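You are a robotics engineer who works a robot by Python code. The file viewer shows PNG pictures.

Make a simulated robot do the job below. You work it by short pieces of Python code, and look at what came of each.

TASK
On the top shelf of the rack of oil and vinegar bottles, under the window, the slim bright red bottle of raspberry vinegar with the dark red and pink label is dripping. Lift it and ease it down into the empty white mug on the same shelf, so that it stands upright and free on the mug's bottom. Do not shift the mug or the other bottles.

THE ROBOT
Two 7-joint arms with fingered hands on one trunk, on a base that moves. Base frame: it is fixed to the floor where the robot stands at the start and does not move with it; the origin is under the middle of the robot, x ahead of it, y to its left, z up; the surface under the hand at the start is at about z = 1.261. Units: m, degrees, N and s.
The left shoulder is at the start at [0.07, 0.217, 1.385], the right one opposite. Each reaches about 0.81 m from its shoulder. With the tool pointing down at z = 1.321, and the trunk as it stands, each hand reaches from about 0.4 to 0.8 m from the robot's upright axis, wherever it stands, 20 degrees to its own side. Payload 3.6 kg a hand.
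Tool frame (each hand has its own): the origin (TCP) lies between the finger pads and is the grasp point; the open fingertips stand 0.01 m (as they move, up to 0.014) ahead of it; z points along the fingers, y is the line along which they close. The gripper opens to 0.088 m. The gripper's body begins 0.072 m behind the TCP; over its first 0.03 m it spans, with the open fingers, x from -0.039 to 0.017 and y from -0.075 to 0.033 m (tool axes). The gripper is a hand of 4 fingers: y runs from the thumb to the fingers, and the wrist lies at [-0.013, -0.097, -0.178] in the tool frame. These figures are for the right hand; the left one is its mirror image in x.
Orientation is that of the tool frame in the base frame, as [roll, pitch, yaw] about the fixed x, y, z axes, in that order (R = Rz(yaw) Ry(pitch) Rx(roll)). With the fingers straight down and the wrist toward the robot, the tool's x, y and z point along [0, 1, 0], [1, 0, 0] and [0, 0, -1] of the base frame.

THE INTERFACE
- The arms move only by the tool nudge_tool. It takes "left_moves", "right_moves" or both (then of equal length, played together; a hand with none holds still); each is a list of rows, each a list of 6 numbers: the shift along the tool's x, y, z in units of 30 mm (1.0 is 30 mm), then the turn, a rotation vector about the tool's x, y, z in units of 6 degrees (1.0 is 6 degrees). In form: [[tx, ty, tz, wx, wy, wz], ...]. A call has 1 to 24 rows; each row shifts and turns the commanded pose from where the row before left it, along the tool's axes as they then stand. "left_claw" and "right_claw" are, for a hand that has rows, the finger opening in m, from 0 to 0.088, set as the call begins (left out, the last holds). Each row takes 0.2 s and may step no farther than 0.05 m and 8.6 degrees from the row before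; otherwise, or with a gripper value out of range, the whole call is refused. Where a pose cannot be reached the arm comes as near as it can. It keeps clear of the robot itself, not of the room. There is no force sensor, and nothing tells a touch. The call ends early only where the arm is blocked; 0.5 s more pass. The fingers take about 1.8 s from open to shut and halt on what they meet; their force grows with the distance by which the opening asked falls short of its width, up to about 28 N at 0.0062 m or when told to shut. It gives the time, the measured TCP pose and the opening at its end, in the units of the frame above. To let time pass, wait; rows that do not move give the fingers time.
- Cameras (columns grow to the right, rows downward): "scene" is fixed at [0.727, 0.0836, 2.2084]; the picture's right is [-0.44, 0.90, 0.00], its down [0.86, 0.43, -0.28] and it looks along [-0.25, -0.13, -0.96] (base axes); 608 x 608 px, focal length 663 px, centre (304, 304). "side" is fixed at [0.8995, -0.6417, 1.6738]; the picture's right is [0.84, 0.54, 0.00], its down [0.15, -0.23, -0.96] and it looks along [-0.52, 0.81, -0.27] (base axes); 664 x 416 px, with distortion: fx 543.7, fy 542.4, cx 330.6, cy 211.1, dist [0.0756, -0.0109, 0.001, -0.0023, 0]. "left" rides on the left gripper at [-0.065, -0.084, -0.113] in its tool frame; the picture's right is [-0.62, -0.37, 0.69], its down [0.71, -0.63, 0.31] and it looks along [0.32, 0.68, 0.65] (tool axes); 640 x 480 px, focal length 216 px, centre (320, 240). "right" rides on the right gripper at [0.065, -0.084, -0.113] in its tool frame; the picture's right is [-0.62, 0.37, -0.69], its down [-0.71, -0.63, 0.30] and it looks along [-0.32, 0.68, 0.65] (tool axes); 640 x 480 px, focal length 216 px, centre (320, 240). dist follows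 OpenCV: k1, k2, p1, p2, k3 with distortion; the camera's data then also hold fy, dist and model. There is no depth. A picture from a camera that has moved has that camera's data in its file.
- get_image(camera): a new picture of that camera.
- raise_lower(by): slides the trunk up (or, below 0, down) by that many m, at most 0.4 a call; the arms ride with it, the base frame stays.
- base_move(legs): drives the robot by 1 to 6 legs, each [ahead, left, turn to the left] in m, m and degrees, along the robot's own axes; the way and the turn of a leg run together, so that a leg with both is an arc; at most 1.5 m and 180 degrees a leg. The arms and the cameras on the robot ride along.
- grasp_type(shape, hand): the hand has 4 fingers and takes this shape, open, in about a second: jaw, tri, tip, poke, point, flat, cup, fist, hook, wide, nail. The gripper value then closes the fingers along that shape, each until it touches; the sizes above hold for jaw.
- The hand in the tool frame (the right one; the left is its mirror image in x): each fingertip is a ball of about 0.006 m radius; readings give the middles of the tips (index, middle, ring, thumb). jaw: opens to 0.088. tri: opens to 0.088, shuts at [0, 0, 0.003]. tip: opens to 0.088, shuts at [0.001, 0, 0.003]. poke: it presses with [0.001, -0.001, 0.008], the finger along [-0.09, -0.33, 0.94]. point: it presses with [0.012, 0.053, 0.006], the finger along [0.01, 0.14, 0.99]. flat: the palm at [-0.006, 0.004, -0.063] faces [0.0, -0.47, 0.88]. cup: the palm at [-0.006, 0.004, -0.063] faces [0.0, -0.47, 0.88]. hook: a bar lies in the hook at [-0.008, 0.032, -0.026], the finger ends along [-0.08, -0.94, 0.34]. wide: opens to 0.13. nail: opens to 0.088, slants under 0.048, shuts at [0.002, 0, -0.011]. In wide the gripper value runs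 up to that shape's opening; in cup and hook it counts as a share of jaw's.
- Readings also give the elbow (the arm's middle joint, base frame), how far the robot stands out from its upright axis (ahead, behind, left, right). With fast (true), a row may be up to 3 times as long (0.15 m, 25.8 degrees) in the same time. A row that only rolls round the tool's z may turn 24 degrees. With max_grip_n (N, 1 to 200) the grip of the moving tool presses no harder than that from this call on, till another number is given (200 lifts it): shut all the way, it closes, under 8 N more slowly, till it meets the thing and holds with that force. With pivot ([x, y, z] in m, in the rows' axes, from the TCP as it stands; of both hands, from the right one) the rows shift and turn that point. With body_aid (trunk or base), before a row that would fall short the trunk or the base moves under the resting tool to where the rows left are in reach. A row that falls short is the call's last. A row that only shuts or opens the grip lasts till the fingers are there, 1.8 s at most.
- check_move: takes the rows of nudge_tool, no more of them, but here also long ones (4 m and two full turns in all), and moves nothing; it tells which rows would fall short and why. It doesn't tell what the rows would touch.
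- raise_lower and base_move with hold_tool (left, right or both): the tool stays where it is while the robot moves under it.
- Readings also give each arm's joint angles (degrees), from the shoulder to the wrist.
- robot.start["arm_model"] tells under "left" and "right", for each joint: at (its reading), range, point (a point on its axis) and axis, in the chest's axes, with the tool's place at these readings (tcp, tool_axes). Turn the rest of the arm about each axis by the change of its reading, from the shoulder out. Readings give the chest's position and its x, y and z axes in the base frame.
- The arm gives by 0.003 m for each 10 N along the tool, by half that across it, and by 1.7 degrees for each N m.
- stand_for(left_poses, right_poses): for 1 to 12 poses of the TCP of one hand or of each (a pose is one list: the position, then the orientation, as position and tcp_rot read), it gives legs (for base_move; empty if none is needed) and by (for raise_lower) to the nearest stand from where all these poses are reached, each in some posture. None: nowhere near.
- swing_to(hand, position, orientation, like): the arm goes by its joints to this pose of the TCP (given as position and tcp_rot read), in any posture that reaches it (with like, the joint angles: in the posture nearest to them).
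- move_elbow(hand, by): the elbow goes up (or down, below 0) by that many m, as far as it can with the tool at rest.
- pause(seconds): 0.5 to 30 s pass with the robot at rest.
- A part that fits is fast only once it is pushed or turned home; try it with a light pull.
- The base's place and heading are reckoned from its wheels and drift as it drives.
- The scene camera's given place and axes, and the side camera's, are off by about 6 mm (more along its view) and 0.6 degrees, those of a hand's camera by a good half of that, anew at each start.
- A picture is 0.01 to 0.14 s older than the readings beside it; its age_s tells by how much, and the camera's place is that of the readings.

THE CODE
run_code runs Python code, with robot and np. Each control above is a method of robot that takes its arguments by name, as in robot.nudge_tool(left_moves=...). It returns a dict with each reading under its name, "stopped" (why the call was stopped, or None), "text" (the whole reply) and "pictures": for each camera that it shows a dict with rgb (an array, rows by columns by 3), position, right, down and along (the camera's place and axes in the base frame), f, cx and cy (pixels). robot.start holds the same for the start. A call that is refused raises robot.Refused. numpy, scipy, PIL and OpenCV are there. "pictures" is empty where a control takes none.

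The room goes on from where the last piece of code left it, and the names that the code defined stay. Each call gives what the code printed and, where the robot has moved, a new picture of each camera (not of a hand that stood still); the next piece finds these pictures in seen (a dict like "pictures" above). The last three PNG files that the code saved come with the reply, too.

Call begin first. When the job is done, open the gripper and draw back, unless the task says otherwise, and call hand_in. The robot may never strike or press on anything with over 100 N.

Request:
begin()

```text
The code runs in /workdir/runs/start0.
time_s: 0.0
left_position: [0.437, 0.2358, 1.5853]
left_tcp_rot: [180.0, -0.1, 90.2]
left_grip_width: 0.0876
left_shape: jaw
left_fingertips: [[-0.0044, 0.0488, 0.0021], [0.0086, 0.0508, 0.0026], [0.0229, 0.0501, 0.0001], [-0.0001, -0.0505, 0.0007]]
left_joint angles: [-8.7, 132.9, 53.3, 90.2, 118.4, -88.9, 33.4]
left_elbow: [0.1166, 0.4038, 1.5834]
right_position: [0.4594, -0.1168, 1.6094]
right_tcp_rot: [-179.9, 0.0, 90.0]
right_grip_width: 0.0875
right_shape: jaw
right_fingertips: [[0.0052, 0.0498, 0.0016], [-0.0089, 0.0494, 0.0032], [-0.023, 0.0497, 0.0], [-0.0006, -0.0499, 0.0006]]
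right_joint angles: [129.5, 29.7, -68.4, 77.7, -92.8, 112.7, -132.2]
right_elbow: [0.2611, -0.3279, 1.5539]
trunk travel left (down, up): [-0.875, 0.065]
robot x, y, heading: [-0.0001, 0.0052, -0.0]
stands out: [0.523, 0.321, 0.482, 0.407]
chest position: [-0.0001, -0.0002, 1.385]
chest axes: [[1.0, 0.0, 0.0], [0.0, 1.0, 0.0], [0.0, 0.0, 1.0]]
at 0 s; pictures: scene, right, left, side
```

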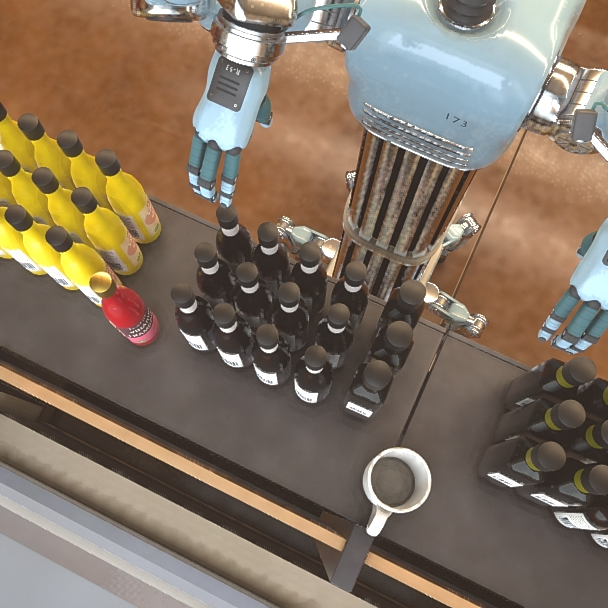

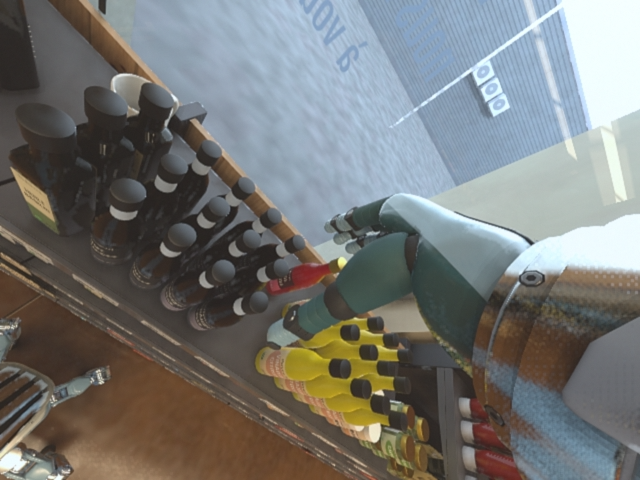

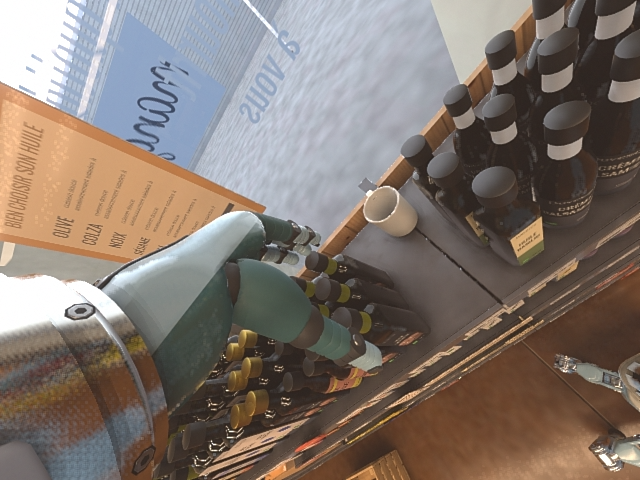

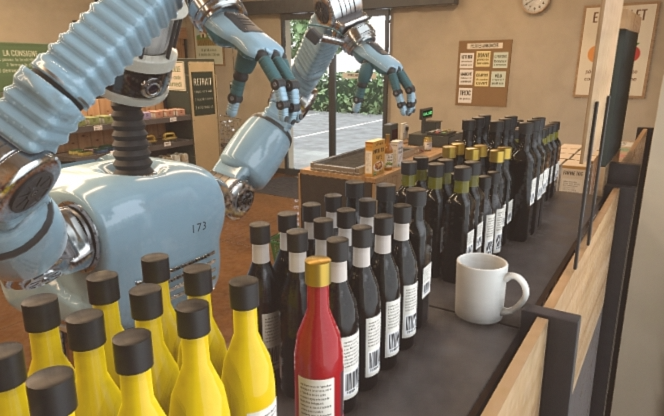

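```python
import numpy as np, cv2
from PIL import Image
S=robot.start
print(S.keys())
for k,p in S['pictures'].items():
    print(k,{a:(b if a!='rgb' else b.shape) for a,b in p.items()})
print(S['arm_model'])
def crop(p,x0,y0,x1,y1,s,name,grid=True,step=20):
    im=Image.fromarray(np.asarray(p['rgb']).astype(np.uint8)).crop((x0,y0,x1,y1)).resize(((x1-x0)*s,(y1-y0)*s),Image.LANCZOS)
    a=np.array(im).copy()
    if grid:
        for x in range((x0//step+1)*step,x1,step):
            X=int((x-x0+0.5)*s); cv2.line(a,(X,0),(X,10),(0,255,0),1); cv2.putText(a,str(x),(X-12,22),cv2.FONT_HERSHEY_SIMPLEX,0.4,(0,255,0),1)
        for y in range((y0//step+1)*step,y1,step):
            Y=int((y-y0+0.5)*s); cv2.line(a,(0,Y),(10,Y),(0,255,0),1); cv2.putText(a,str(y),(12,Y+4),cv2.FONT_HERSHEY_SIMPLEX,0.4,(0,255,0),1)
    Image.fromarray(a).save(name)
P=S['pictures']
crop(P['scene'],50,220,230,400,5,'a.png')
crop(P['scene'],330,410,470,560,6,'b.png')
crop(P['side'],260,200,560,416,4,'c.png')
```

```text
dict_keys(['stopped', 'text', 'time_s', 'left_position', 'left_tcp_rot', 'left_grip_width', 'left_shape', 'left_fingertips', 'left_joint angles', 'left_elbow', 'right_position', 'right_tcp_rot', 'right_grip_width', 'right_shape', 'right_fingertips', 'right_joint angles', 'right_elbow', 'trunk travel left (down, up)', 'robot x, y, heading', 'stands out', 'chest position', 'chest axes', 'pictures', 'arm_model'])
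scene {'position': array([0.727 , 0.0836, 2.2084]), 'right': array([-0.4448,  0.8956,  0.    ]), 'down': array([ 0.8588,  0.4265, -0.2839]), 'along': array([-0.2542, -0.1263, -0.9589]), 'f': 663.2, 'cx': 304.0, 'cy': 304.0, 'age_s': 0.035, 'rgb': (608, 608, 3)}
right {'position': array([ 0.3735, -0.0508,  1.7207]), 'right': array([ 0.3665, -0.6202,  0.6935]), 'down': array([-0.6302, -0.7139, -0.3054]), 'along': array([ 0.6845, -0.3251, -0.6524]), 'f': 215.6, 'cx': 320.0, 'cy': 240.0, 'age_s': 0.026, 'rgb': (480, 640, 3)}
left {'position': array([0.3531, 0.1706, 1.6971]), 'right': array([-0.3663, -0.6207, -0.6932]), 'down': array([-0.6303,  0.7135, -0.3058]), 'along': array([ 0.6845,  0.3249, -0.6526]), 'f': 215.6, 'cx': 320.0, 'cy': 240.0, 'age_s': 0.047, 'rgb': (480, 640, 3)}
side {'position': array([ 0.8995, -0.6417,  1.6738]), 'right': array([0.8394, 0.5435, 0.    ]), 'down': array([ 0.1474, -0.2276, -0.9625]), 'along': array([-0.5231,  0.808 , -0.2712]), 'f': 543.7, 'cx': 330.6, 'cy': 211.1, 'fy': 542.4, 'dist': array([ 0.0756, -0.0109,  0.001 , -0.0023,  0.    ]), 'model': 'radial', 'age_s': 0.027, 'rgb': (416, 664, 3)}
{'left': {'at': [-8.69, 132.94, 53.34, 90.16, 118.39, -88.93, 33.36], 'range': [[-66.0, 170.0], [-23.0, 147.0], [-147.0, 147.0], [2.0, 144.0], [-164.0, 164.0], [-115.0, 115.0], [-172.0, 172.0]], 'point': [[0.07, 0.1492, 0.0], [0.07, 0.2172, 0.0], [0.0786, 0.2781, 0.056], [0.1184, 0.4042, 0.201], [0.1915, 0.3688, 0.2711], [0.3405, 0.2484, 0.3783], [0.3736, 0.2484, 0.3344]], 'axis': [[0.0, -1.0, 0.0], [0.9885, 0.0, -0.1511], [-0.1029, -0.7321, -0.6734], [0.727, 0.4067, -0.5533], [-0.6786, 0.5485, -0.4885], [-0.4379, -0.8361, -0.3305], [-0.6022, -0.0001, 0.7983]], 'slides': [False, False, False, False, False, False, False], 'tcp': [0.4375, 0.2358, 0.2005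], 'tool_axes': [[-0.0012, 1.0, -0.0008], [1.0, 0.0012, 0.0005], [0.0005, -0.0008, -1.0]]}, 'right': {'at': [129.49, 29.69, -68.42, 77.7, -92.84, 112.72, -132.15], 'range': [[-66.0, 170.0], [-23.0, 147.0], [-147.0, 147.0], [2.0, 144.0], [-164.0, 164.0], [-115.0, 115.0], [-172.0, 172.0]], 'point': [[0.07, -0.1492, 0.0], [0.07, -0.2172, 0.0], [0.1258, -0.2584, 0.0459], [0.2594, -0.331, 0.1699], [0.3048, -0.2795, 0.2525], [0.3622, -0.1294, 0.402], [0.3953, -0.1294, 0.3581]], 'axis': [[0.0, -1.0, 0.0], [0.6359, 0.0, -0.7718], [0.6704, -0.4954, 0.5524], [-0.7319, -0.3195, 0.6018], [0.2617, 0.6837, 0.6813], [-0.592, 0.6712, -0.4462], [0.6021, 0.0003, -0.7984]], 'slides': [False, False, False, False, False, False, False], 'tcp': [0.4592, -0.1167, 0.2242], 'tool_axes': [[-0.0001, 1.0, 0.0003], [1.0, 0.0001, 0.0003], [0.0003, 0.0003, -1.0]]}}
at 0 s; pictures: a.png, b.png, c.png
```

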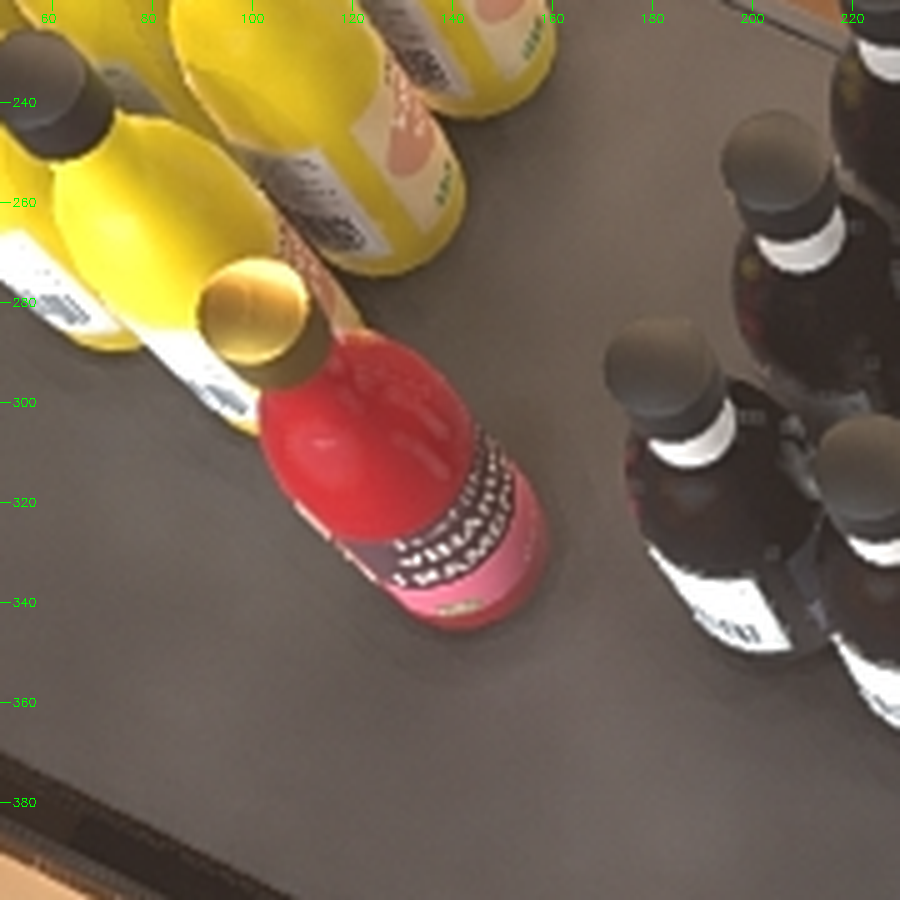

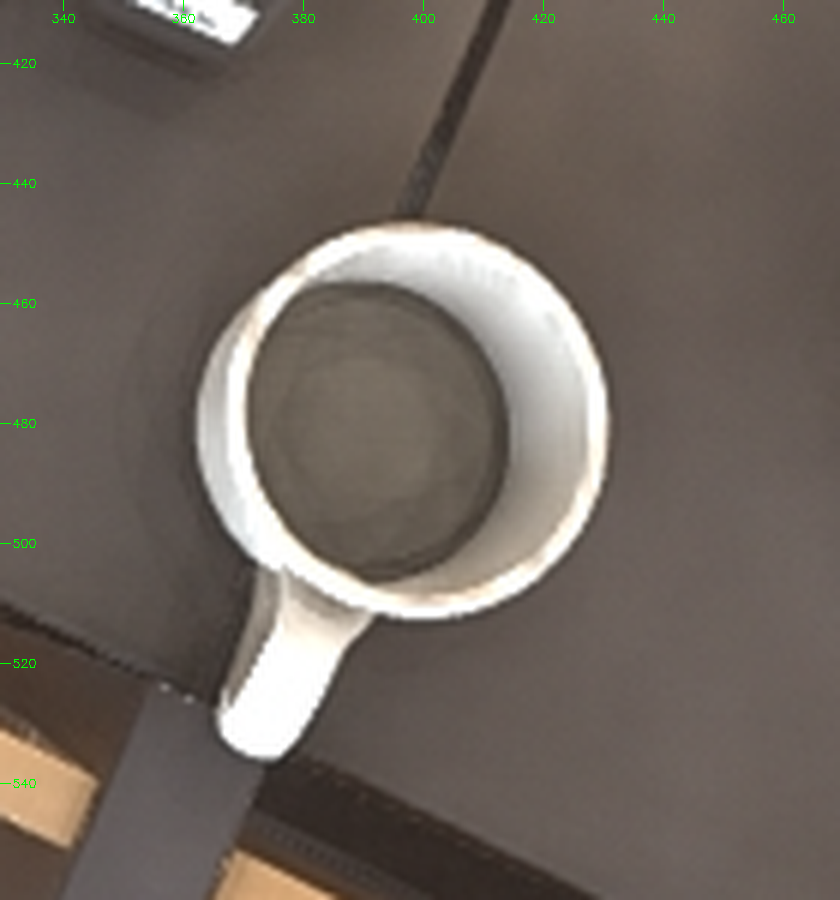

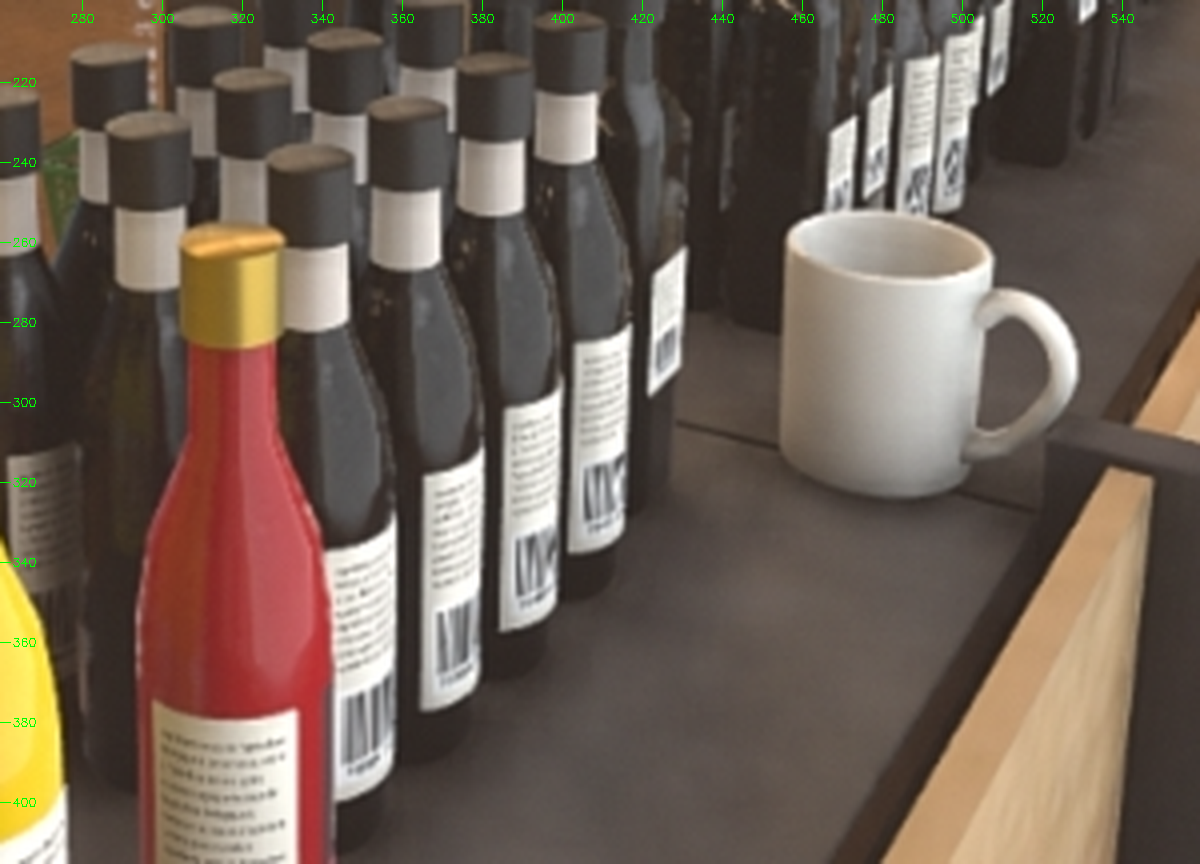

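```python
def ray(p,u,v):
    fx=p['f'];fy=p.get('fy',fx)
    if 'dist' in p and p['dist'] is not None:
        K=np.array([[fx,0,p['cx']],[0,fy,p['cy']],[0,0,1.]])
        x,y=cv2.undistortPoints(np.array([[[u,v]]],float),K,np.array(p['dist'],float))[0,0]
    else: x=(u-p['cx'])/fx;y=(v-p['cy'])/fy
    d=np.array(p['along'])+x*np.array(p['right'])+y*np.array(p['down'])
    return np.array(p['position']),d/np.linalg.norm(d)
def proj(p,X):
    X=np.atleast_2d(X)-np.array(p['position'])
    c=np.stack([X@np.array(p['right']),X@np.array(p['down']),X@np.array(p['along'])],1)
    fx=p['f'];fy=p.get('fy',fx)
    K=np.array([[fx,0,p['cx']],[0,fy,p['cy']],[0,0,1.]])
    d=np.array(p['dist'],float) if 'dist' in p else np.zeros(5)
    return cv2.projectPoints(c,np.zeros(3),np.zeros(3),K,d)[0][:,0]
def tri(obs):
    A=np.zeros((3,3));b=np.zeros(3);R=[]
    for p,u,v in obs:
        o,d=ray(p,u,v);M=np.eye(3)-np.outer(d,d);A+=M;b+=M@o;R.append((o,d))
    X=np.linalg.solve(A,b)
    return X.round(4),[round(float(np.linalg.norm(np.cross(X-o,d))),4) for o,d in R]
def onz(p,u,v,z):
    o,d=ray(p,u,v);return (o+d*(z-o[2])/d[2]).round(4)
print('cap',tri([(P['scene'],100,281.3),(P['side'],317.5,259.6)]))
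print('mug rim',tri([(P['scene'],399,479.5),(P['side'],481.5,261)]))
print('black1',tri([(P['scene'],181,293),(P['side'],337,238.8)]))
print('bottle base',onz(P['scene'],141.5,328,1.261))
print('mug bottom',onz(P['scene'],389.5,481,1.265))
crop(P['right'],230,220,400,360,6,'a.png')
crop(P['left'],330,150,470,270,7,'b.png')
crop(P['right'],90,50,230,170,7,'c.png')
```

```text
cap (array([ 0.617 , -0.2324,  1.4853]), [0.0021, 0.0021])
mug rim (array([0.6545, 0.1784, 1.3594]), [0.002, 0.002])
black1 (array([ 0.5855, -0.1456,  1.476 ]), [0.0013, 0.0013])
bottle base [ 0.6154 -0.2393  1.261 ]
mug bottom [0.6519 0.1775 1.265 ]
at 0 s; pictures: a.png, b.png, c.png
```

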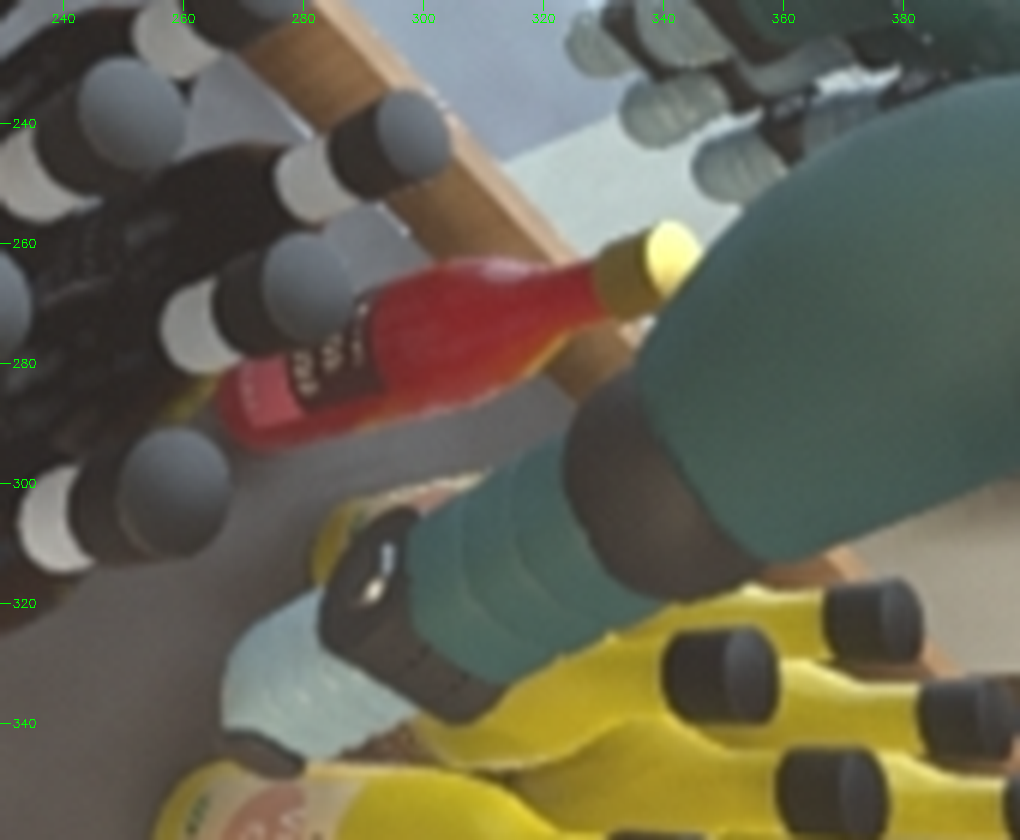

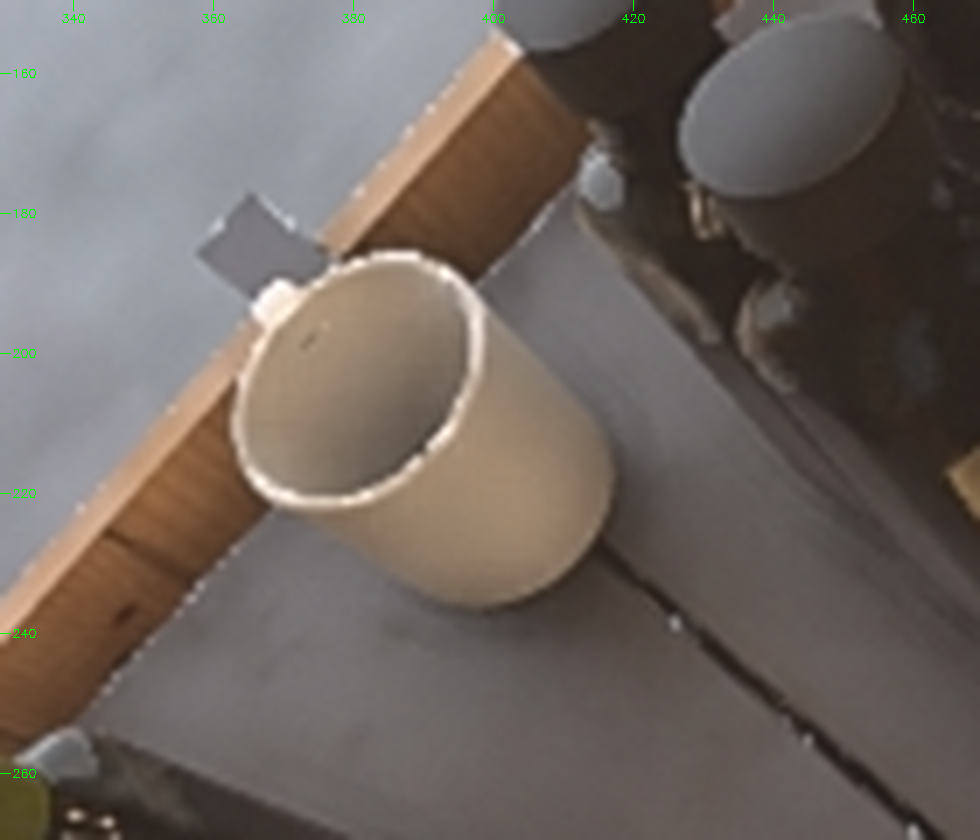

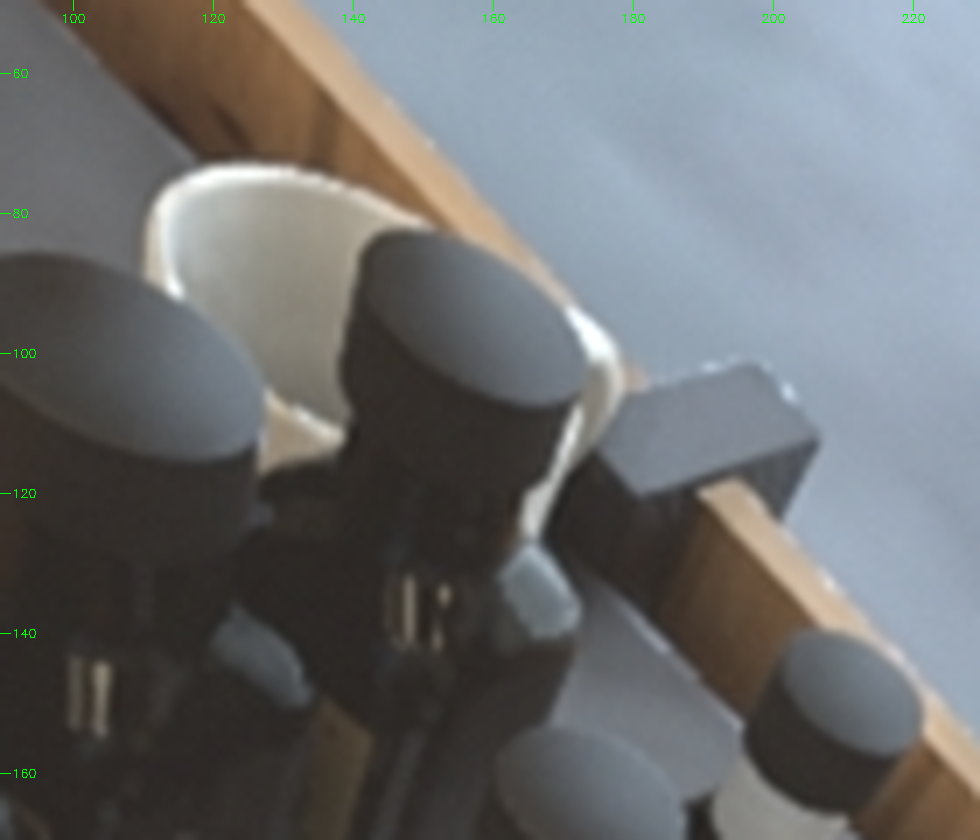

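```python
print('cap3',tri([(P['scene'],100,281.3),(P['side'],317.5,259.6),(P['right'],342,262.3)]))
print('mug3',tri([(P['scene'],399,479.5),(P['side'],481.5,261),(P['left'],380.5,203.6)]))
print('black1',tri([(P['scene'],181,293),(P['side'],337,238.8),(P['right'],298.3,241.7)]))
print('yellow near',tri([(P['scene'],57,236),(P['side'],243,281)]))
print('yellow 2',tri([(P['scene'],81,197),(P['side'],197,268)]))
print('sq bottle',tri([(P['scene'],378,375),(P['right'],156.5,95)]))
print('post top',tri([(P['scene'],340,590),(P['right'],202,106)]))
print('shelf front',onz(P['scene'],180,212,1.261),onz(P['scene'],500,362,1.261))
print('shelf back',onz(P['scene'],100,395,1.261),onz(P['scene'],420,555,1.261))
print('wheels',onz(P['scene'],478,324,0.08),onz(P['scene'],285,226,0.08))
print('wheel L cam',onz(P['left'],560,362,0.08),'R',onz(P['right'],104,375,0.08))
for u,v in [(548,455),(570,413),(578,370),(600,478)]:
    print('olive', onz(P['scene'],u,v,1.5),onz(P['scene'],u,v,1.55))
print('olive',tri([(P['scene'],548,455),(P['left'],312,259)]))
for poses in ([[0.617,-0.235,1.47,180,0,90],[0.617,-0.235,1.61,180,0,90],[0.654,0.178,1.61,180,0,90],[0.654,0.178,1.475,180,0,90]],
              [[0.617,-0.235,1.47,180,0,90],[0.617,-0.235,1.61,180,0,90],[0.654,0.178,1.61,180,0,120],[0.654,0.178,1.475,180,0,120]],
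              [[0.617,-0.235,1.47,180,0,90],[0.617,-0.235,1.61,180,0,90]],
              [[0.617,-0.235,1.47,180,0,90],[0.617,-0.235,1.73,180,0,90]]):
    r=robot.stand_for(right_poses=poses);print(r['text'])
crop(P['side'],380,0,664,280,4,'a.png')
crop(P['left'],400,240,640,480,4,'b.png')
crop(P['right'],0,240,300,480,4,'c.png')
```

```text
cap3 (array([ 0.6189, -0.2298,  1.4871]), [0.0043, 0.0029, 0.0053])
mug3 (array([0.6525, 0.1818, 1.3554]), [0.0035, 0.0037, 0.0034])
black1 (array([ 0.5866, -0.1436,  1.4772]), [0.0029, 0.0021, 0.0037])
yellow near (array([ 0.5902, -0.3082,  1.4836]), [0.001, 0.001])
yellow 2 (array([ 0.5349, -0.3092,  1.4844]), [0.0008, 0.0008])
sq bottle (array([0.5724, 0.0982, 1.488 ]), [0.0006, 0.0006])
post top (array([0.8032, 0.1729, 1.3077]), [0.0009, 0.0009])
shelf front [ 0.428 -0.28   1.261] [0.4279 0.2528 1.261 ]
shelf back [ 0.7274 -0.2423  1.261 ] [0.7208 0.254  1.261 ]
wheels [-0.032  0.351  0.08 ] [-0.0606 -0.3812  0.08  ]
wheel L cam [0.2722 0.2088 0.08  ] R [ 0.2911 -0.2116  0.08  ]
olive [0.5731 0.2914 1.5   ] [0.584  0.2768 1.55  ]
olive [0.5217 0.2971 1.5   ] [0.5362 0.282  1.55  ]
olive [0.474 0.289 1.5  ] [0.4919 0.2745 1.55  ]
olive [0.5711 0.3477 1.5   ] [0.5821 0.3291 1.55  ]
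olive (array([0.5671, 0.3023, 1.4791]), [0.0047, 0.0047])
legs: [[0.0, 0.0, 60.0]]
by: 0.0
legs: [[0.0, 0.0, 60.0]]
by: 0.0
legs: [[0.0, 0.0, 30.0]]
by: 0.0
legs: None
by: None
at 0 s; pictures: scene, side, a.png, b.png, c.png
```

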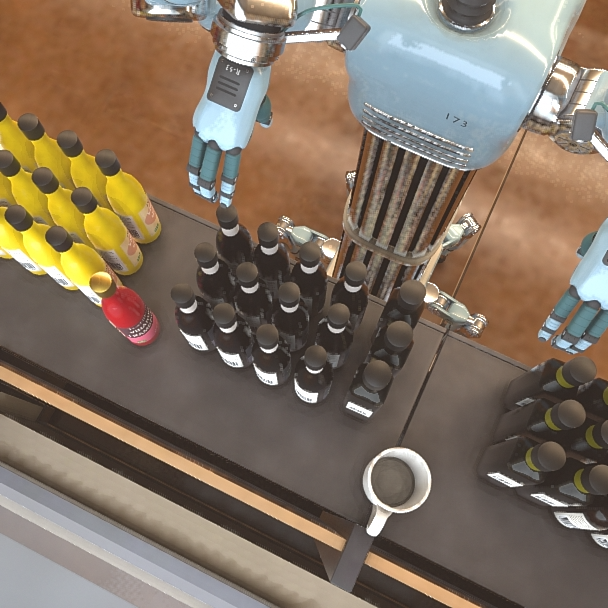

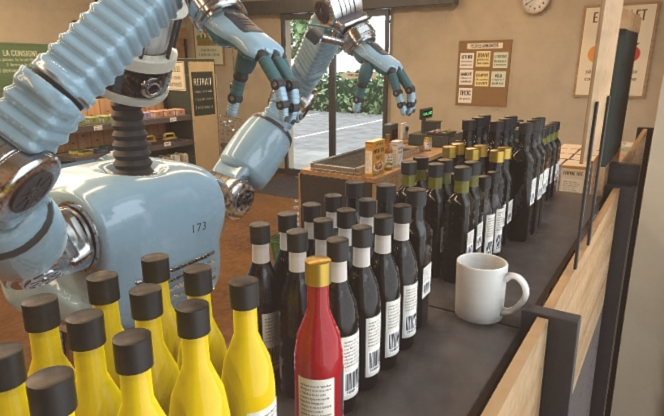

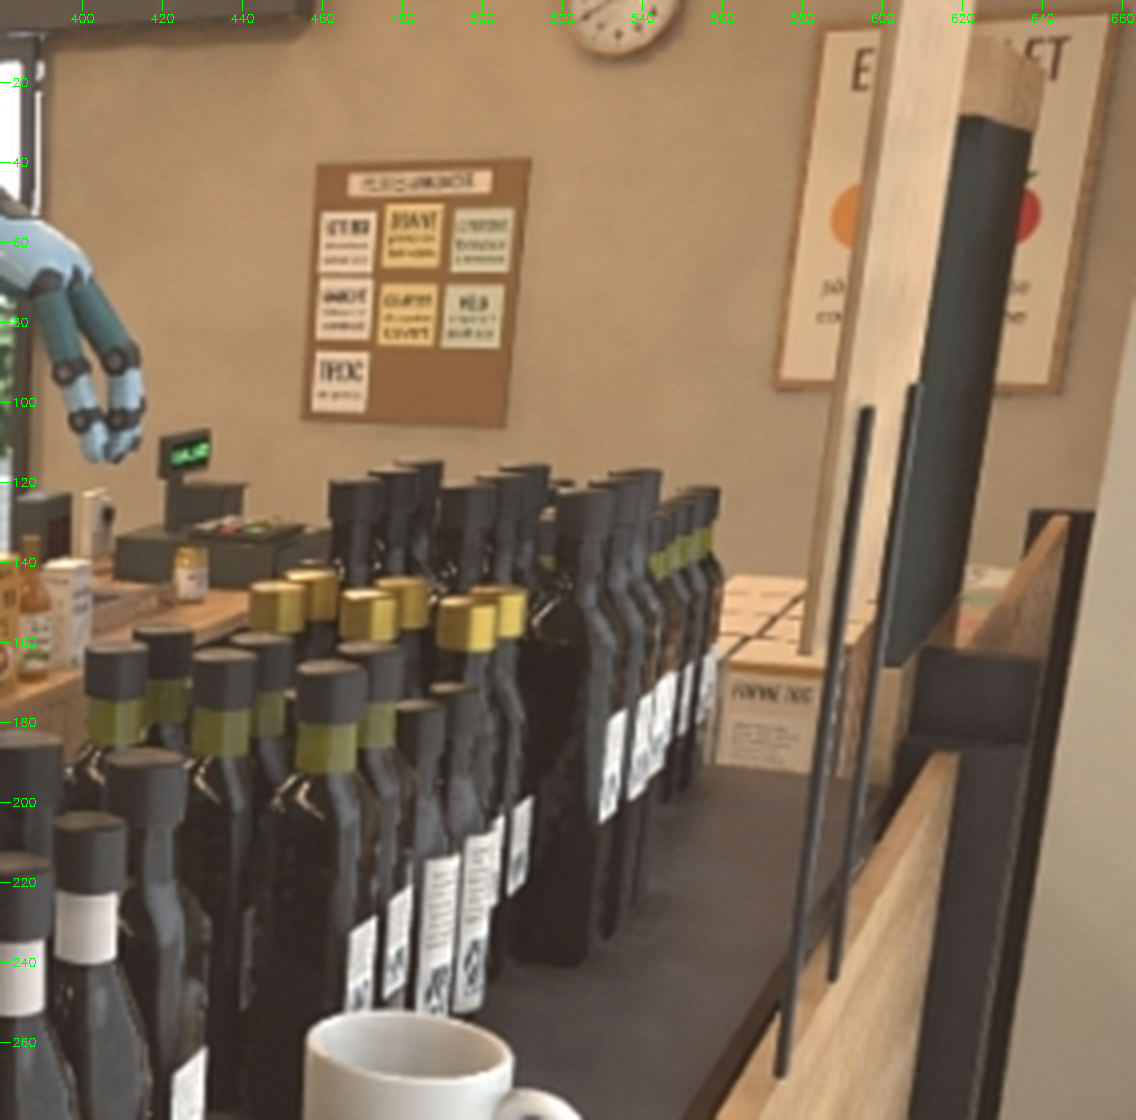

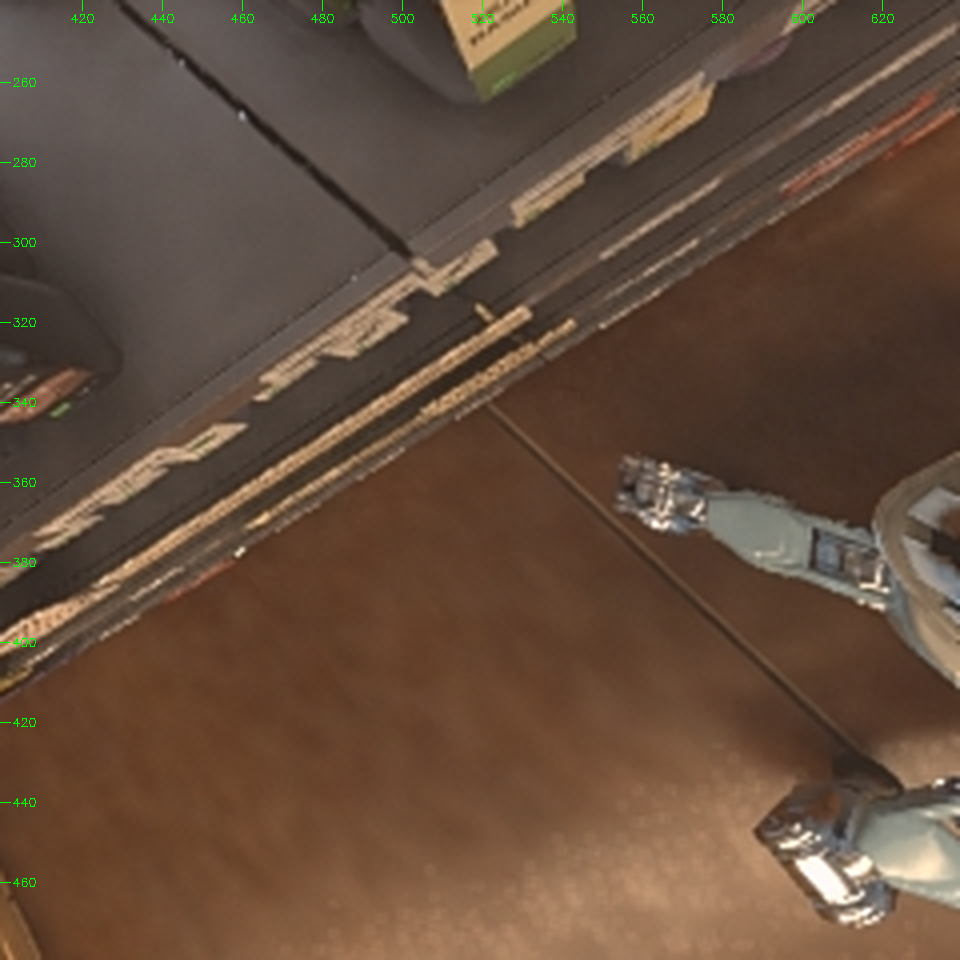

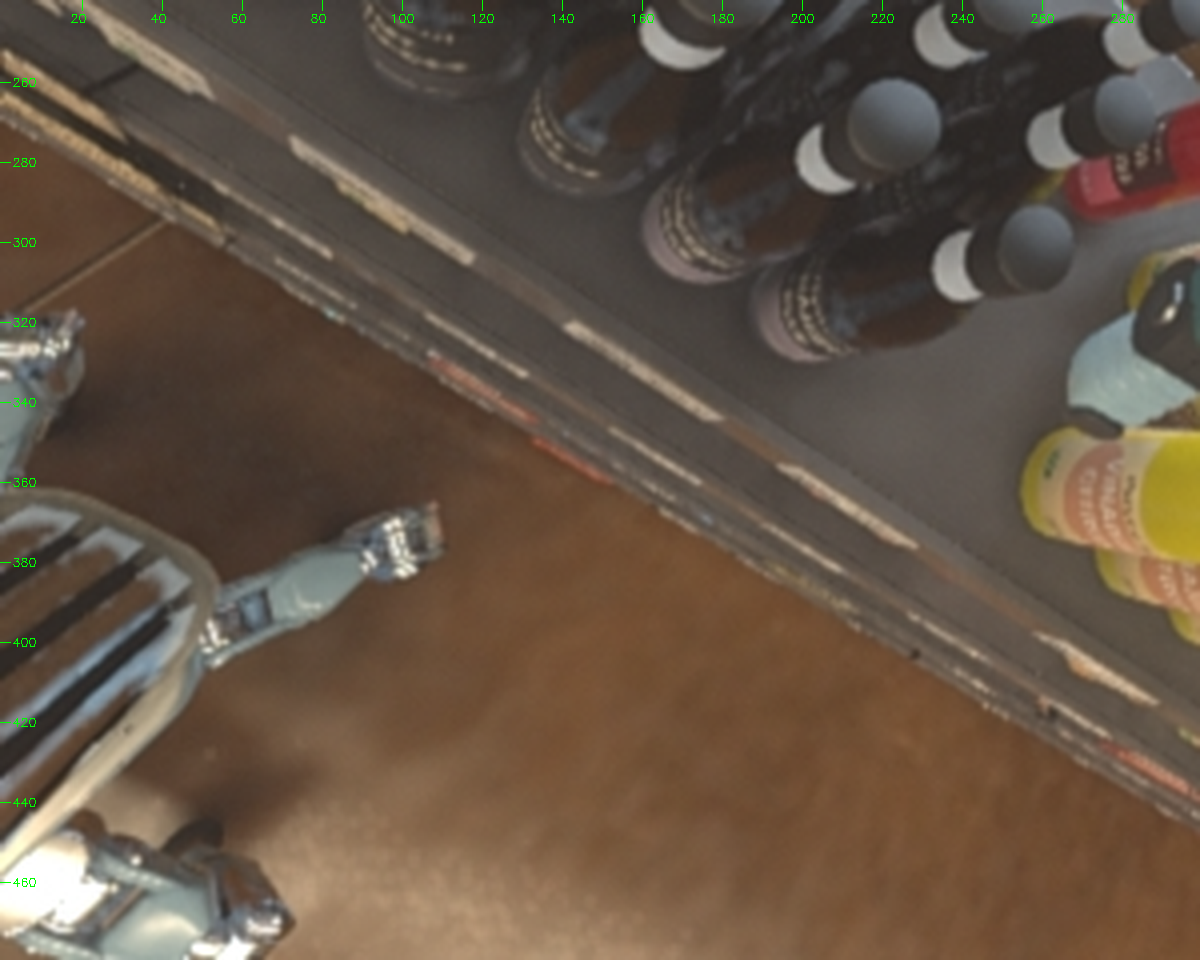

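```python
from scipy.spatial.transform import Rotation as Ro
from scipy.optimize import least_squares
print('rack foot',onz(P['left'],522,340,0.1),onz(P['left'],522,340,0.3),onz(P['right'],120,341,0.1),onz(P['right'],120,341,0.3))
print('leg tips',onz(P['left'],556,355,0.08),onz(P['right'],108,366,0.08))
print('tall',tri([(P['side'],526,122),(P['left'],290,383)]))
AM=S['arm_model']
def fk(hand,q):
    m=AM[hand];R=np.eye(3);t=np.zeros(3);pts=[]
    for i in range(7):
        a=np.array(m['axis'][i]);a/=np.linalg.norm(a);p=np.array(m['point'][i])
        pts.append(R@p+t)
        Ri=Ro.from_rotvec(a*np.radians(q[i]-m['at'][i])).as_matrix()
        t=t+R@(p-Ri@p);R=R@Ri
    return R@np.array(m['tcp'])+t,R@np.array(m['tool_axes']).T,np.array(pts)
def rpy(r): return Ro.from_euler('xyz',r,degrees=True).as_matrix()
def ik(hand,pos,R,q0,base=(0,0,0),cz=1.45):
    Rb=Ro.from_euler('z',base[2],degrees=True).as_matrix()
    p=Rb.T@(np.array(pos)-[base[0],base[1],cz]);Rc=Rb.T@R
    rg=np.array(AM[hand]['range'])
    def f(q):
        t,Rr,_=fk(hand,q)
        return np.r_[(t-p)*1000,Ro.from_matrix(Rr@Rc.T).as_rotvec()*300,(q-q0)*0.005]
    s=least_squares(f,np.clip(q0,rg[:,0]+3.1,rg[:,1]-3.1),bounds=(rg[:,0]+3,rg[:,1]-3))
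    return s.x,np.linalg.norm(s.fun[:6])
q0=np.array(S['right_joint angles'])
for base in [(0.05,0.2,0),(0.05,0.15,0),(0.05,0.15,15),(0.04,0.12,25)]:
  for yaws in [(90,90),(70,110),(80,100)]:
    print(base,yaws);q=q0
    for pos,yw in [((0.617,-0.235,1.47),yaws[0]),((0.617,-0.235,1.60),yaws[0]),((0.654,0.178,1.60),yaws[1]),((0.654,0.178,1.475),yaws[1])]:
        q,e=ik('right',pos,rpy([180,0,yw]),q,base);print('   ',q.round(0),round(e,1))
```

```text
rack foot [0.4073 0.2528 0.1   ] [0.4005 0.2425 0.3   ] [ 0.429  -0.1457  0.1   ] [ 0.4222 -0.134   0.3   ]
leg tips [0.299  0.1974 0.08  ] [ 0.3256 -0.1945  0.08  ]
tall (array([0.5426, 0.5138, 1.4838]), [0.0993, 0.0993])
(0.05, 0.2, 0) (90, 90)
    [ 123.   70.  -99.   80.  -90.   77. -169.] 6.9
    [ 132.   58.  -94.   65.  -90.   90. -169.] 33.3
    [ 128.    6.  -93.   46.  -87.   89. -141.] 0.0
    [ 120.   19.  -98.   74.  -93.   79. -124.] 0.0
(0.05, 0.2, 0) (70, 110)
    [ 110.   69.  -81.   83. -106.   86. -148.] 0.0
    [ 124.   51.  -80.   58. -108.   98. -160.] 0.0
    [ 119.    9.  -73.   47.  -96.   90. -160.] 0.0
    [ 106.   22.  -77.   75. -101.   81. -147.] 0.0
(0.05, 0.2, 0) (80, 100)
    [ 108.   69.  -80.   81. -101.   84. -160.] 0.0
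    [ 134.   52.  -99.   55.  -90.   90. -169.] 0.3
    [ 128.    8.  -93.   47.  -82.   85. -150.] 0.0
    [ 120.   21.  -98.   75.  -89.   73. -135.] 0.0
(0.05, 0.15, 0) (90, 90)
    [ 107.   68.  -78.   85.  -97.   83. -163.] 0.0
    [ 129.   53.  -90.   63.  -90.   92. -169.] 7.1
    [ 127.   -6.  -90.   31.  -90.   90. -143.] 0.0
    [ 118.   10.  -95.   66.  -95.   80. -123.] 0.0
(0.05, 0.15, 0) (70, 110)
    [ 109.   66.  -81.   89. -107.   89. -141.] 0.0
    [ 123.   50.  -79.   65. -107.  100. -152.] 0.0
    [ 120.   -2.  -73.   35.  -98.   89. -160.] 0.0
    [ 106.   14.  -78.   68. -103.   81. -144.] 0.0
(0.05, 0.15, 0) (80, 100)
    [ 108.   67.  -80.   88. -102.   85. -152.] 0.0
    [ 122.   51.  -78.   63. -102.   98. -161.] 0.0
    [ 122.   -3.  -76.   35.  -99.   90. -151.] 0.0
    [ 109.   12.  -81.   68. -104.   83. -134.] 0.0
(0.05, 0.15, 15) (90, 90)
    [ 117.   92.  -82.   95.  -99.   89. -164.] 0.0
    [ 162.   71. -120.   73.  -90.   97. -169.] 3.7
    [ 140.   21. -112.   62.  -78.   87. -130.] 0.0
    [ 135.   30. -117.   86.  -85.   76. -115.] 0.0
(0.05, 0.15, 15) (70, 110)
    [ 116.   90.  -82.   99. -110.   95. -143.] 0.0
    [ 129.   71.  -78.   77. -114.  110. -153.] 0.0
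    [ 118.   26.  -73.   64. -100.   96. -148.] 0.0
    [ 106.   38.  -77.   87. -104.   87. -137.] 0.0
(0.05, 0.15, 15) (80, 100)
    [ 117.   91.  -82.   98. -104.   92. -154.] 0.0
    [ 130.   72.  -78.   75. -108.  107. -162.] 0.0
    [ 120.   25.  -77.   63. -102.   98. -139.] 0.0
    [ 109.   37.  -81.   87. -106.   90. -127.] 0.0
(0.04, 0.12, 25) (90, 90)
    [ 122.  103.  -81.  101. -103.   96. -164.] 0.0
    [ 157.   82. -101.   78. -106.  110. -169.] 0.0
    [ 132.   32.  -97.   67.  -95.   98. -125.] 0.0
    [ 125.   44. -102.   90. -100.   89. -112.] 0.0
(0.04, 0.12, 25) (70, 110)
    [ 120.  101.  -80.  104. -113.  102. -143.] 0.0
    [ 167.   80. -115.   82. -112.  112. -151.] 2.0
    [ 135.   36. -101.   69.  -84.   88. -144.] 0.0
    [ 129.   48. -106.   92.  -92.   77. -132.] 0.0
(0.04, 0.12, 25) (80, 100)
    [ 121.  102.  -80.  103. -108.   98. -153.] 0.0
    [ 155.   81.  -99.   81. -111.  112. -160.] 0.0
    [ 130.   35.  -93.   69.  -94.   96. -134.] 0.0
    [ 122.   47.  -98.   91.  -99.   86. -122.] 0.0
at 0 s; pictures: none, as the robot has not moved
```

```python
print('crate',onz(P['left'],400,460,0.0),onz(P['left'],395,452,0.3))
r=robot.raise_lower(by=0.06);print(r['text'])
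r=robot.base_move(legs=[[0,0.17,0],[0.045,0,0]]);print(r['text'])
```

```text
crate [0.2217 1.3132 0.    ] [0.2798 1.1187 0.3   ]
time_s: 1.3
left_position: [0.4385, 0.2366, 1.6447]
left_tcp_rot: [180.0, 0.0, 90.2]
left_grip_width: 0.0876
left_shape: jaw
left_fingertips: [[-0.0044, 0.0488, 0.0021], [0.0086, 0.0508, 0.0026], [0.0229, 0.0501, 0.0001], [-0.0001, -0.0505, 0.0007]]
left_joint angles: [-8.5, 132.9, 53.1, 90.3, 118.5, -88.8, 33.4]
left_elbow: [0.1173, 0.4035, 1.6452]
right_position: [0.4602, -0.1163, 1.6692]
right_tcp_rot: [-179.9, 0.0, 90.0]
right_grip_width: 0.0875
right_shape: jaw
right_fingertips: [[0.0052, 0.0498, 0.0016], [-0.0089, 0.0494, 0.0032], [-0.023, 0.0497, 0.0], [-0.0006, -0.0499, 0.0006]]
right_joint angles: [129.4, 29.7, -68.4, 77.7, -92.9, 112.7, -132.2]
right_elbow: [0.2607, -0.328, 1.6125]
trunk travel left (down, up): [-0.935, 0.005]
robot x, y, heading: [-0.0001, 0.0052, -0.0]
stands out: [0.524, 0.321, 0.482, 0.407]
chest position: [-0.0001, 0.0004, 1.4454]
chest axes: [[1.0, 0.0, -0.0003], [0.0, 1.0, -0.0001], [0.0003, 0.0001, 1.0]]
time_s: 5.5
left_position: [0.4829, 0.4008, 1.6456]
left_tcp_rot: [-179.9, -0.2, 90.3]
left_grip_width: 0.0876
left_shape: jaw
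left_fingertips: [[-0.0044, 0.0488, 0.0021], [0.0086, 0.0508, 0.0026], [0.0229, 0.0501, 0.0001], [-0.0001, -0.0505, 0.0007]]
left_joint angles: [-8.5, 133.0, 53.1, 90.2, 118.5, -88.8, 33.3]
left_elbow: [0.1585, 0.57, 1.6464]
right_position: [0.5067, 0.0478, 1.6688]
right_tcp_rot: [-179.8, -0.1, 90.1]
right_grip_width: 0.0875
right_shape: jaw
right_fingertips: [[0.0052, 0.0498, 0.0016], [-0.0089, 0.0494, 0.0032], [-0.023, 0.0497, 0.0], [-0.0006, -0.0499, 0.0006]]
right_joint angles: [129.5, 29.7, -68.4, 77.7, -92.9, 112.8, -132.2]
right_elbow: [0.306, -0.1629, 1.6148]
trunk travel left (down, up): [-0.935, 0.005]
robot x, y, heading: [0.0447, 0.1656, 0.2]
stands out: [0.525, 0.316, 0.478, 0.411]
chest position: [0.0461, 0.1649, 1.4457]
chest axes: [[1.0, 0.0021, -0.0013], [-0.0021, 1.0, 0.0021], [0.0013, -0.0021, 1.0]]
at 6 s; pictures: scene, right, left, side
```

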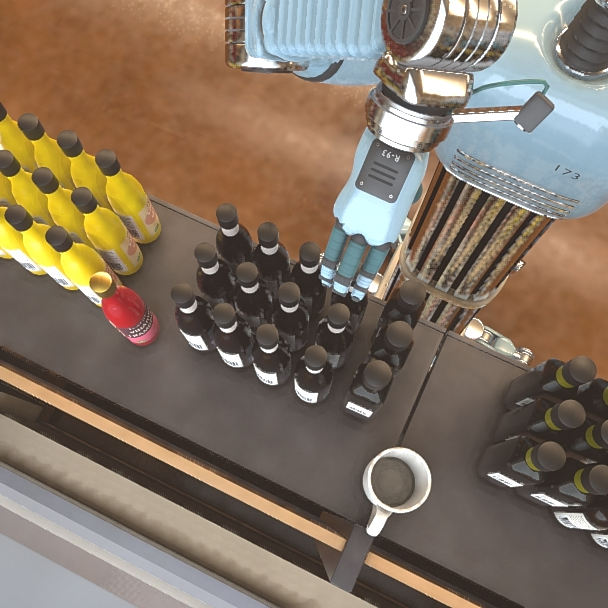

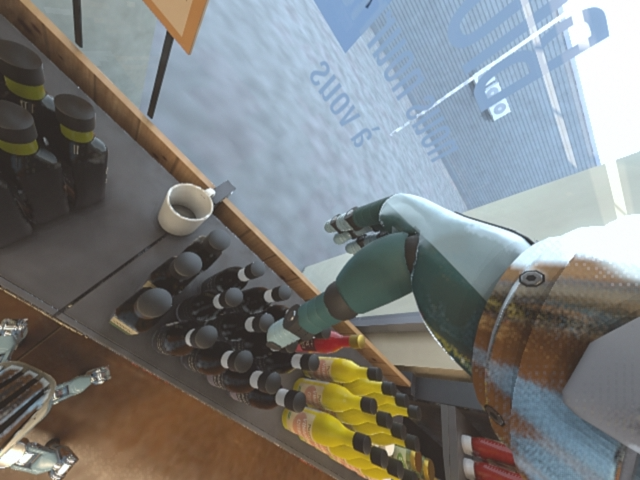

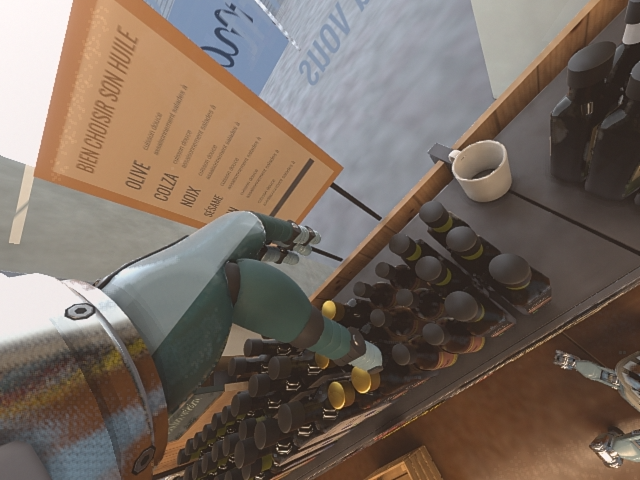

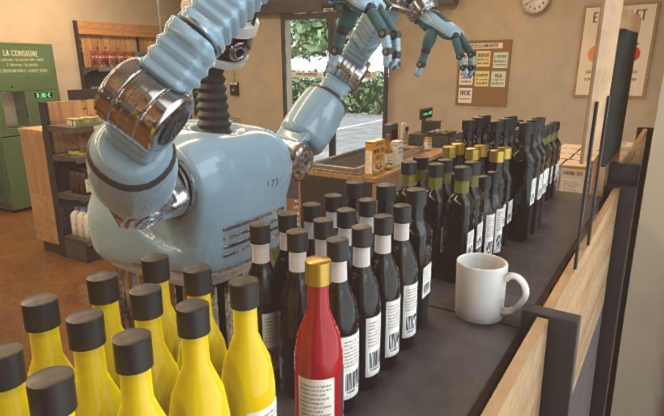

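```python
LOG=[]
def keep(r,tag=''):
    global ST
    ST=r;LOG.append((tag,r));return r
def pose(hand='right',r=None):
    r=r or ST
    return np.array(r[hand+'_position']),rpy(r[hand+'_tcp_rot'])
def rows_to(p0,R0,p1,R1,step=0.02,astep=4,ease=True,n=None):
    p1=np.array(p1,float)
    rv=Ro.from_matrix(R0.T@R1).as_rotvec()
    if n is None:
        n=max(1,int(np.ceil(max(np.linalg.norm(p1-p0)/step,np.degrees(np.linalg.norm(rv))/astep)*(1.5 if ease else 1))))
    s=np.linspace(0,1,n+1)
    if ease: s=3*s**2-2*s**3
    rows=[]
    for i in range(n):
        Ra=R0@Ro.from_rotvec(rv*s[i]).as_matrix()
        d=Ra.T@((p1-p0)*(s[i+1]-s[i]))
        rows.append([float(x) for x in np.r_[d/0.03,np.degrees(rv*(s[i+1]-s[i]))/6]])
    return rows
def brief(r,hand='right'):
    print('t',r['time_s'],'stopped',r['stopped'],r[hand+'_position'],r[hand+'_tcp_rot'],'grip',r[hand+'_grip_width'],'q',r[hand+'_joint angles'],'chest',r['chest position'])
def go(p1,R1=None,hand='right',step=0.02,astep=4,n=None,ease=True,tag='',**kw):
    p0,R0=pose(hand)
    if R1 is None:R1=R0
    rows=rows_to(p0,R0,p1,R1,step,astep,ease,n)
    for i in range(0,len(rows),24):
        r=keep(robot.nudge_tool(**{hand+'_moves':rows[i:i+24]},**kw),tag)
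        if r['stopped']: print(r['text']);break
    brief(r,hand);return r
def D(yaw): return rpy([180,0,yaw])
keep(r,'base')
r=keep(robot.grasp_type(shape='tri',hand='right'));print(r['right_fingertips'],r['right_grip_width'])
def chk(way,hand='right'):
    p0,R0=pose(hand);rows=[]
    for p,R in way:
        rows+=rows_to(p0,R0,p,R,ease=False,n=2);p0=np.array(p);R0=R
    print(robot.check_move(**{hand+'_moves':rows})['text'])
chk([((0.617,-0.235,1.56),D(70)),((0.617,-0.235,1.465),D(70)),((0.617,-0.235,1.53),D(70)),((0.665,-0.22,1.53),D(70)),((0.665,-0.0,1.605),D(85)),((0.654,0.18,1.605),D(100)),((0.654,0.18,1.47),D(100))])
chk([((0.617,-0.235,1.56),D(70)),((0.617,-0.235,1.465),D(70)),((0.617,-0.235,1.605),D(70)),((0.665,-0.19,1.605),D(70)),((0.665,-0.0,1.605),D(85)),((0.654,0.18,1.605),D(100)),((0.654,0.18,1.47),D(100))])
```

```text
[[0.0072, 0.0489, 0.002], [-0.0069, 0.0502, 0.0036], [-0.0216, -0.0054, -0.0425], [-0.0006, -0.0499, 0.0006]] 0.0862
every row is in reach
right fingertips at the last pose, as now bent (base frame): [[0.703, 0.196, 1.467], [0.707, 0.183, 1.466], [0.654, 0.159, 1.511], [0.607, 0.172, 1.468]]
every row is in reach
right fingertips at the last pose, as now bent (base frame): [[0.703, 0.196, 1.467], [0.707, 0.183, 1.466], [0.654, 0.159, 1.511], [0.607, 0.172, 1.468]]
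at 6 s; pictures: scene, right, left, side
```

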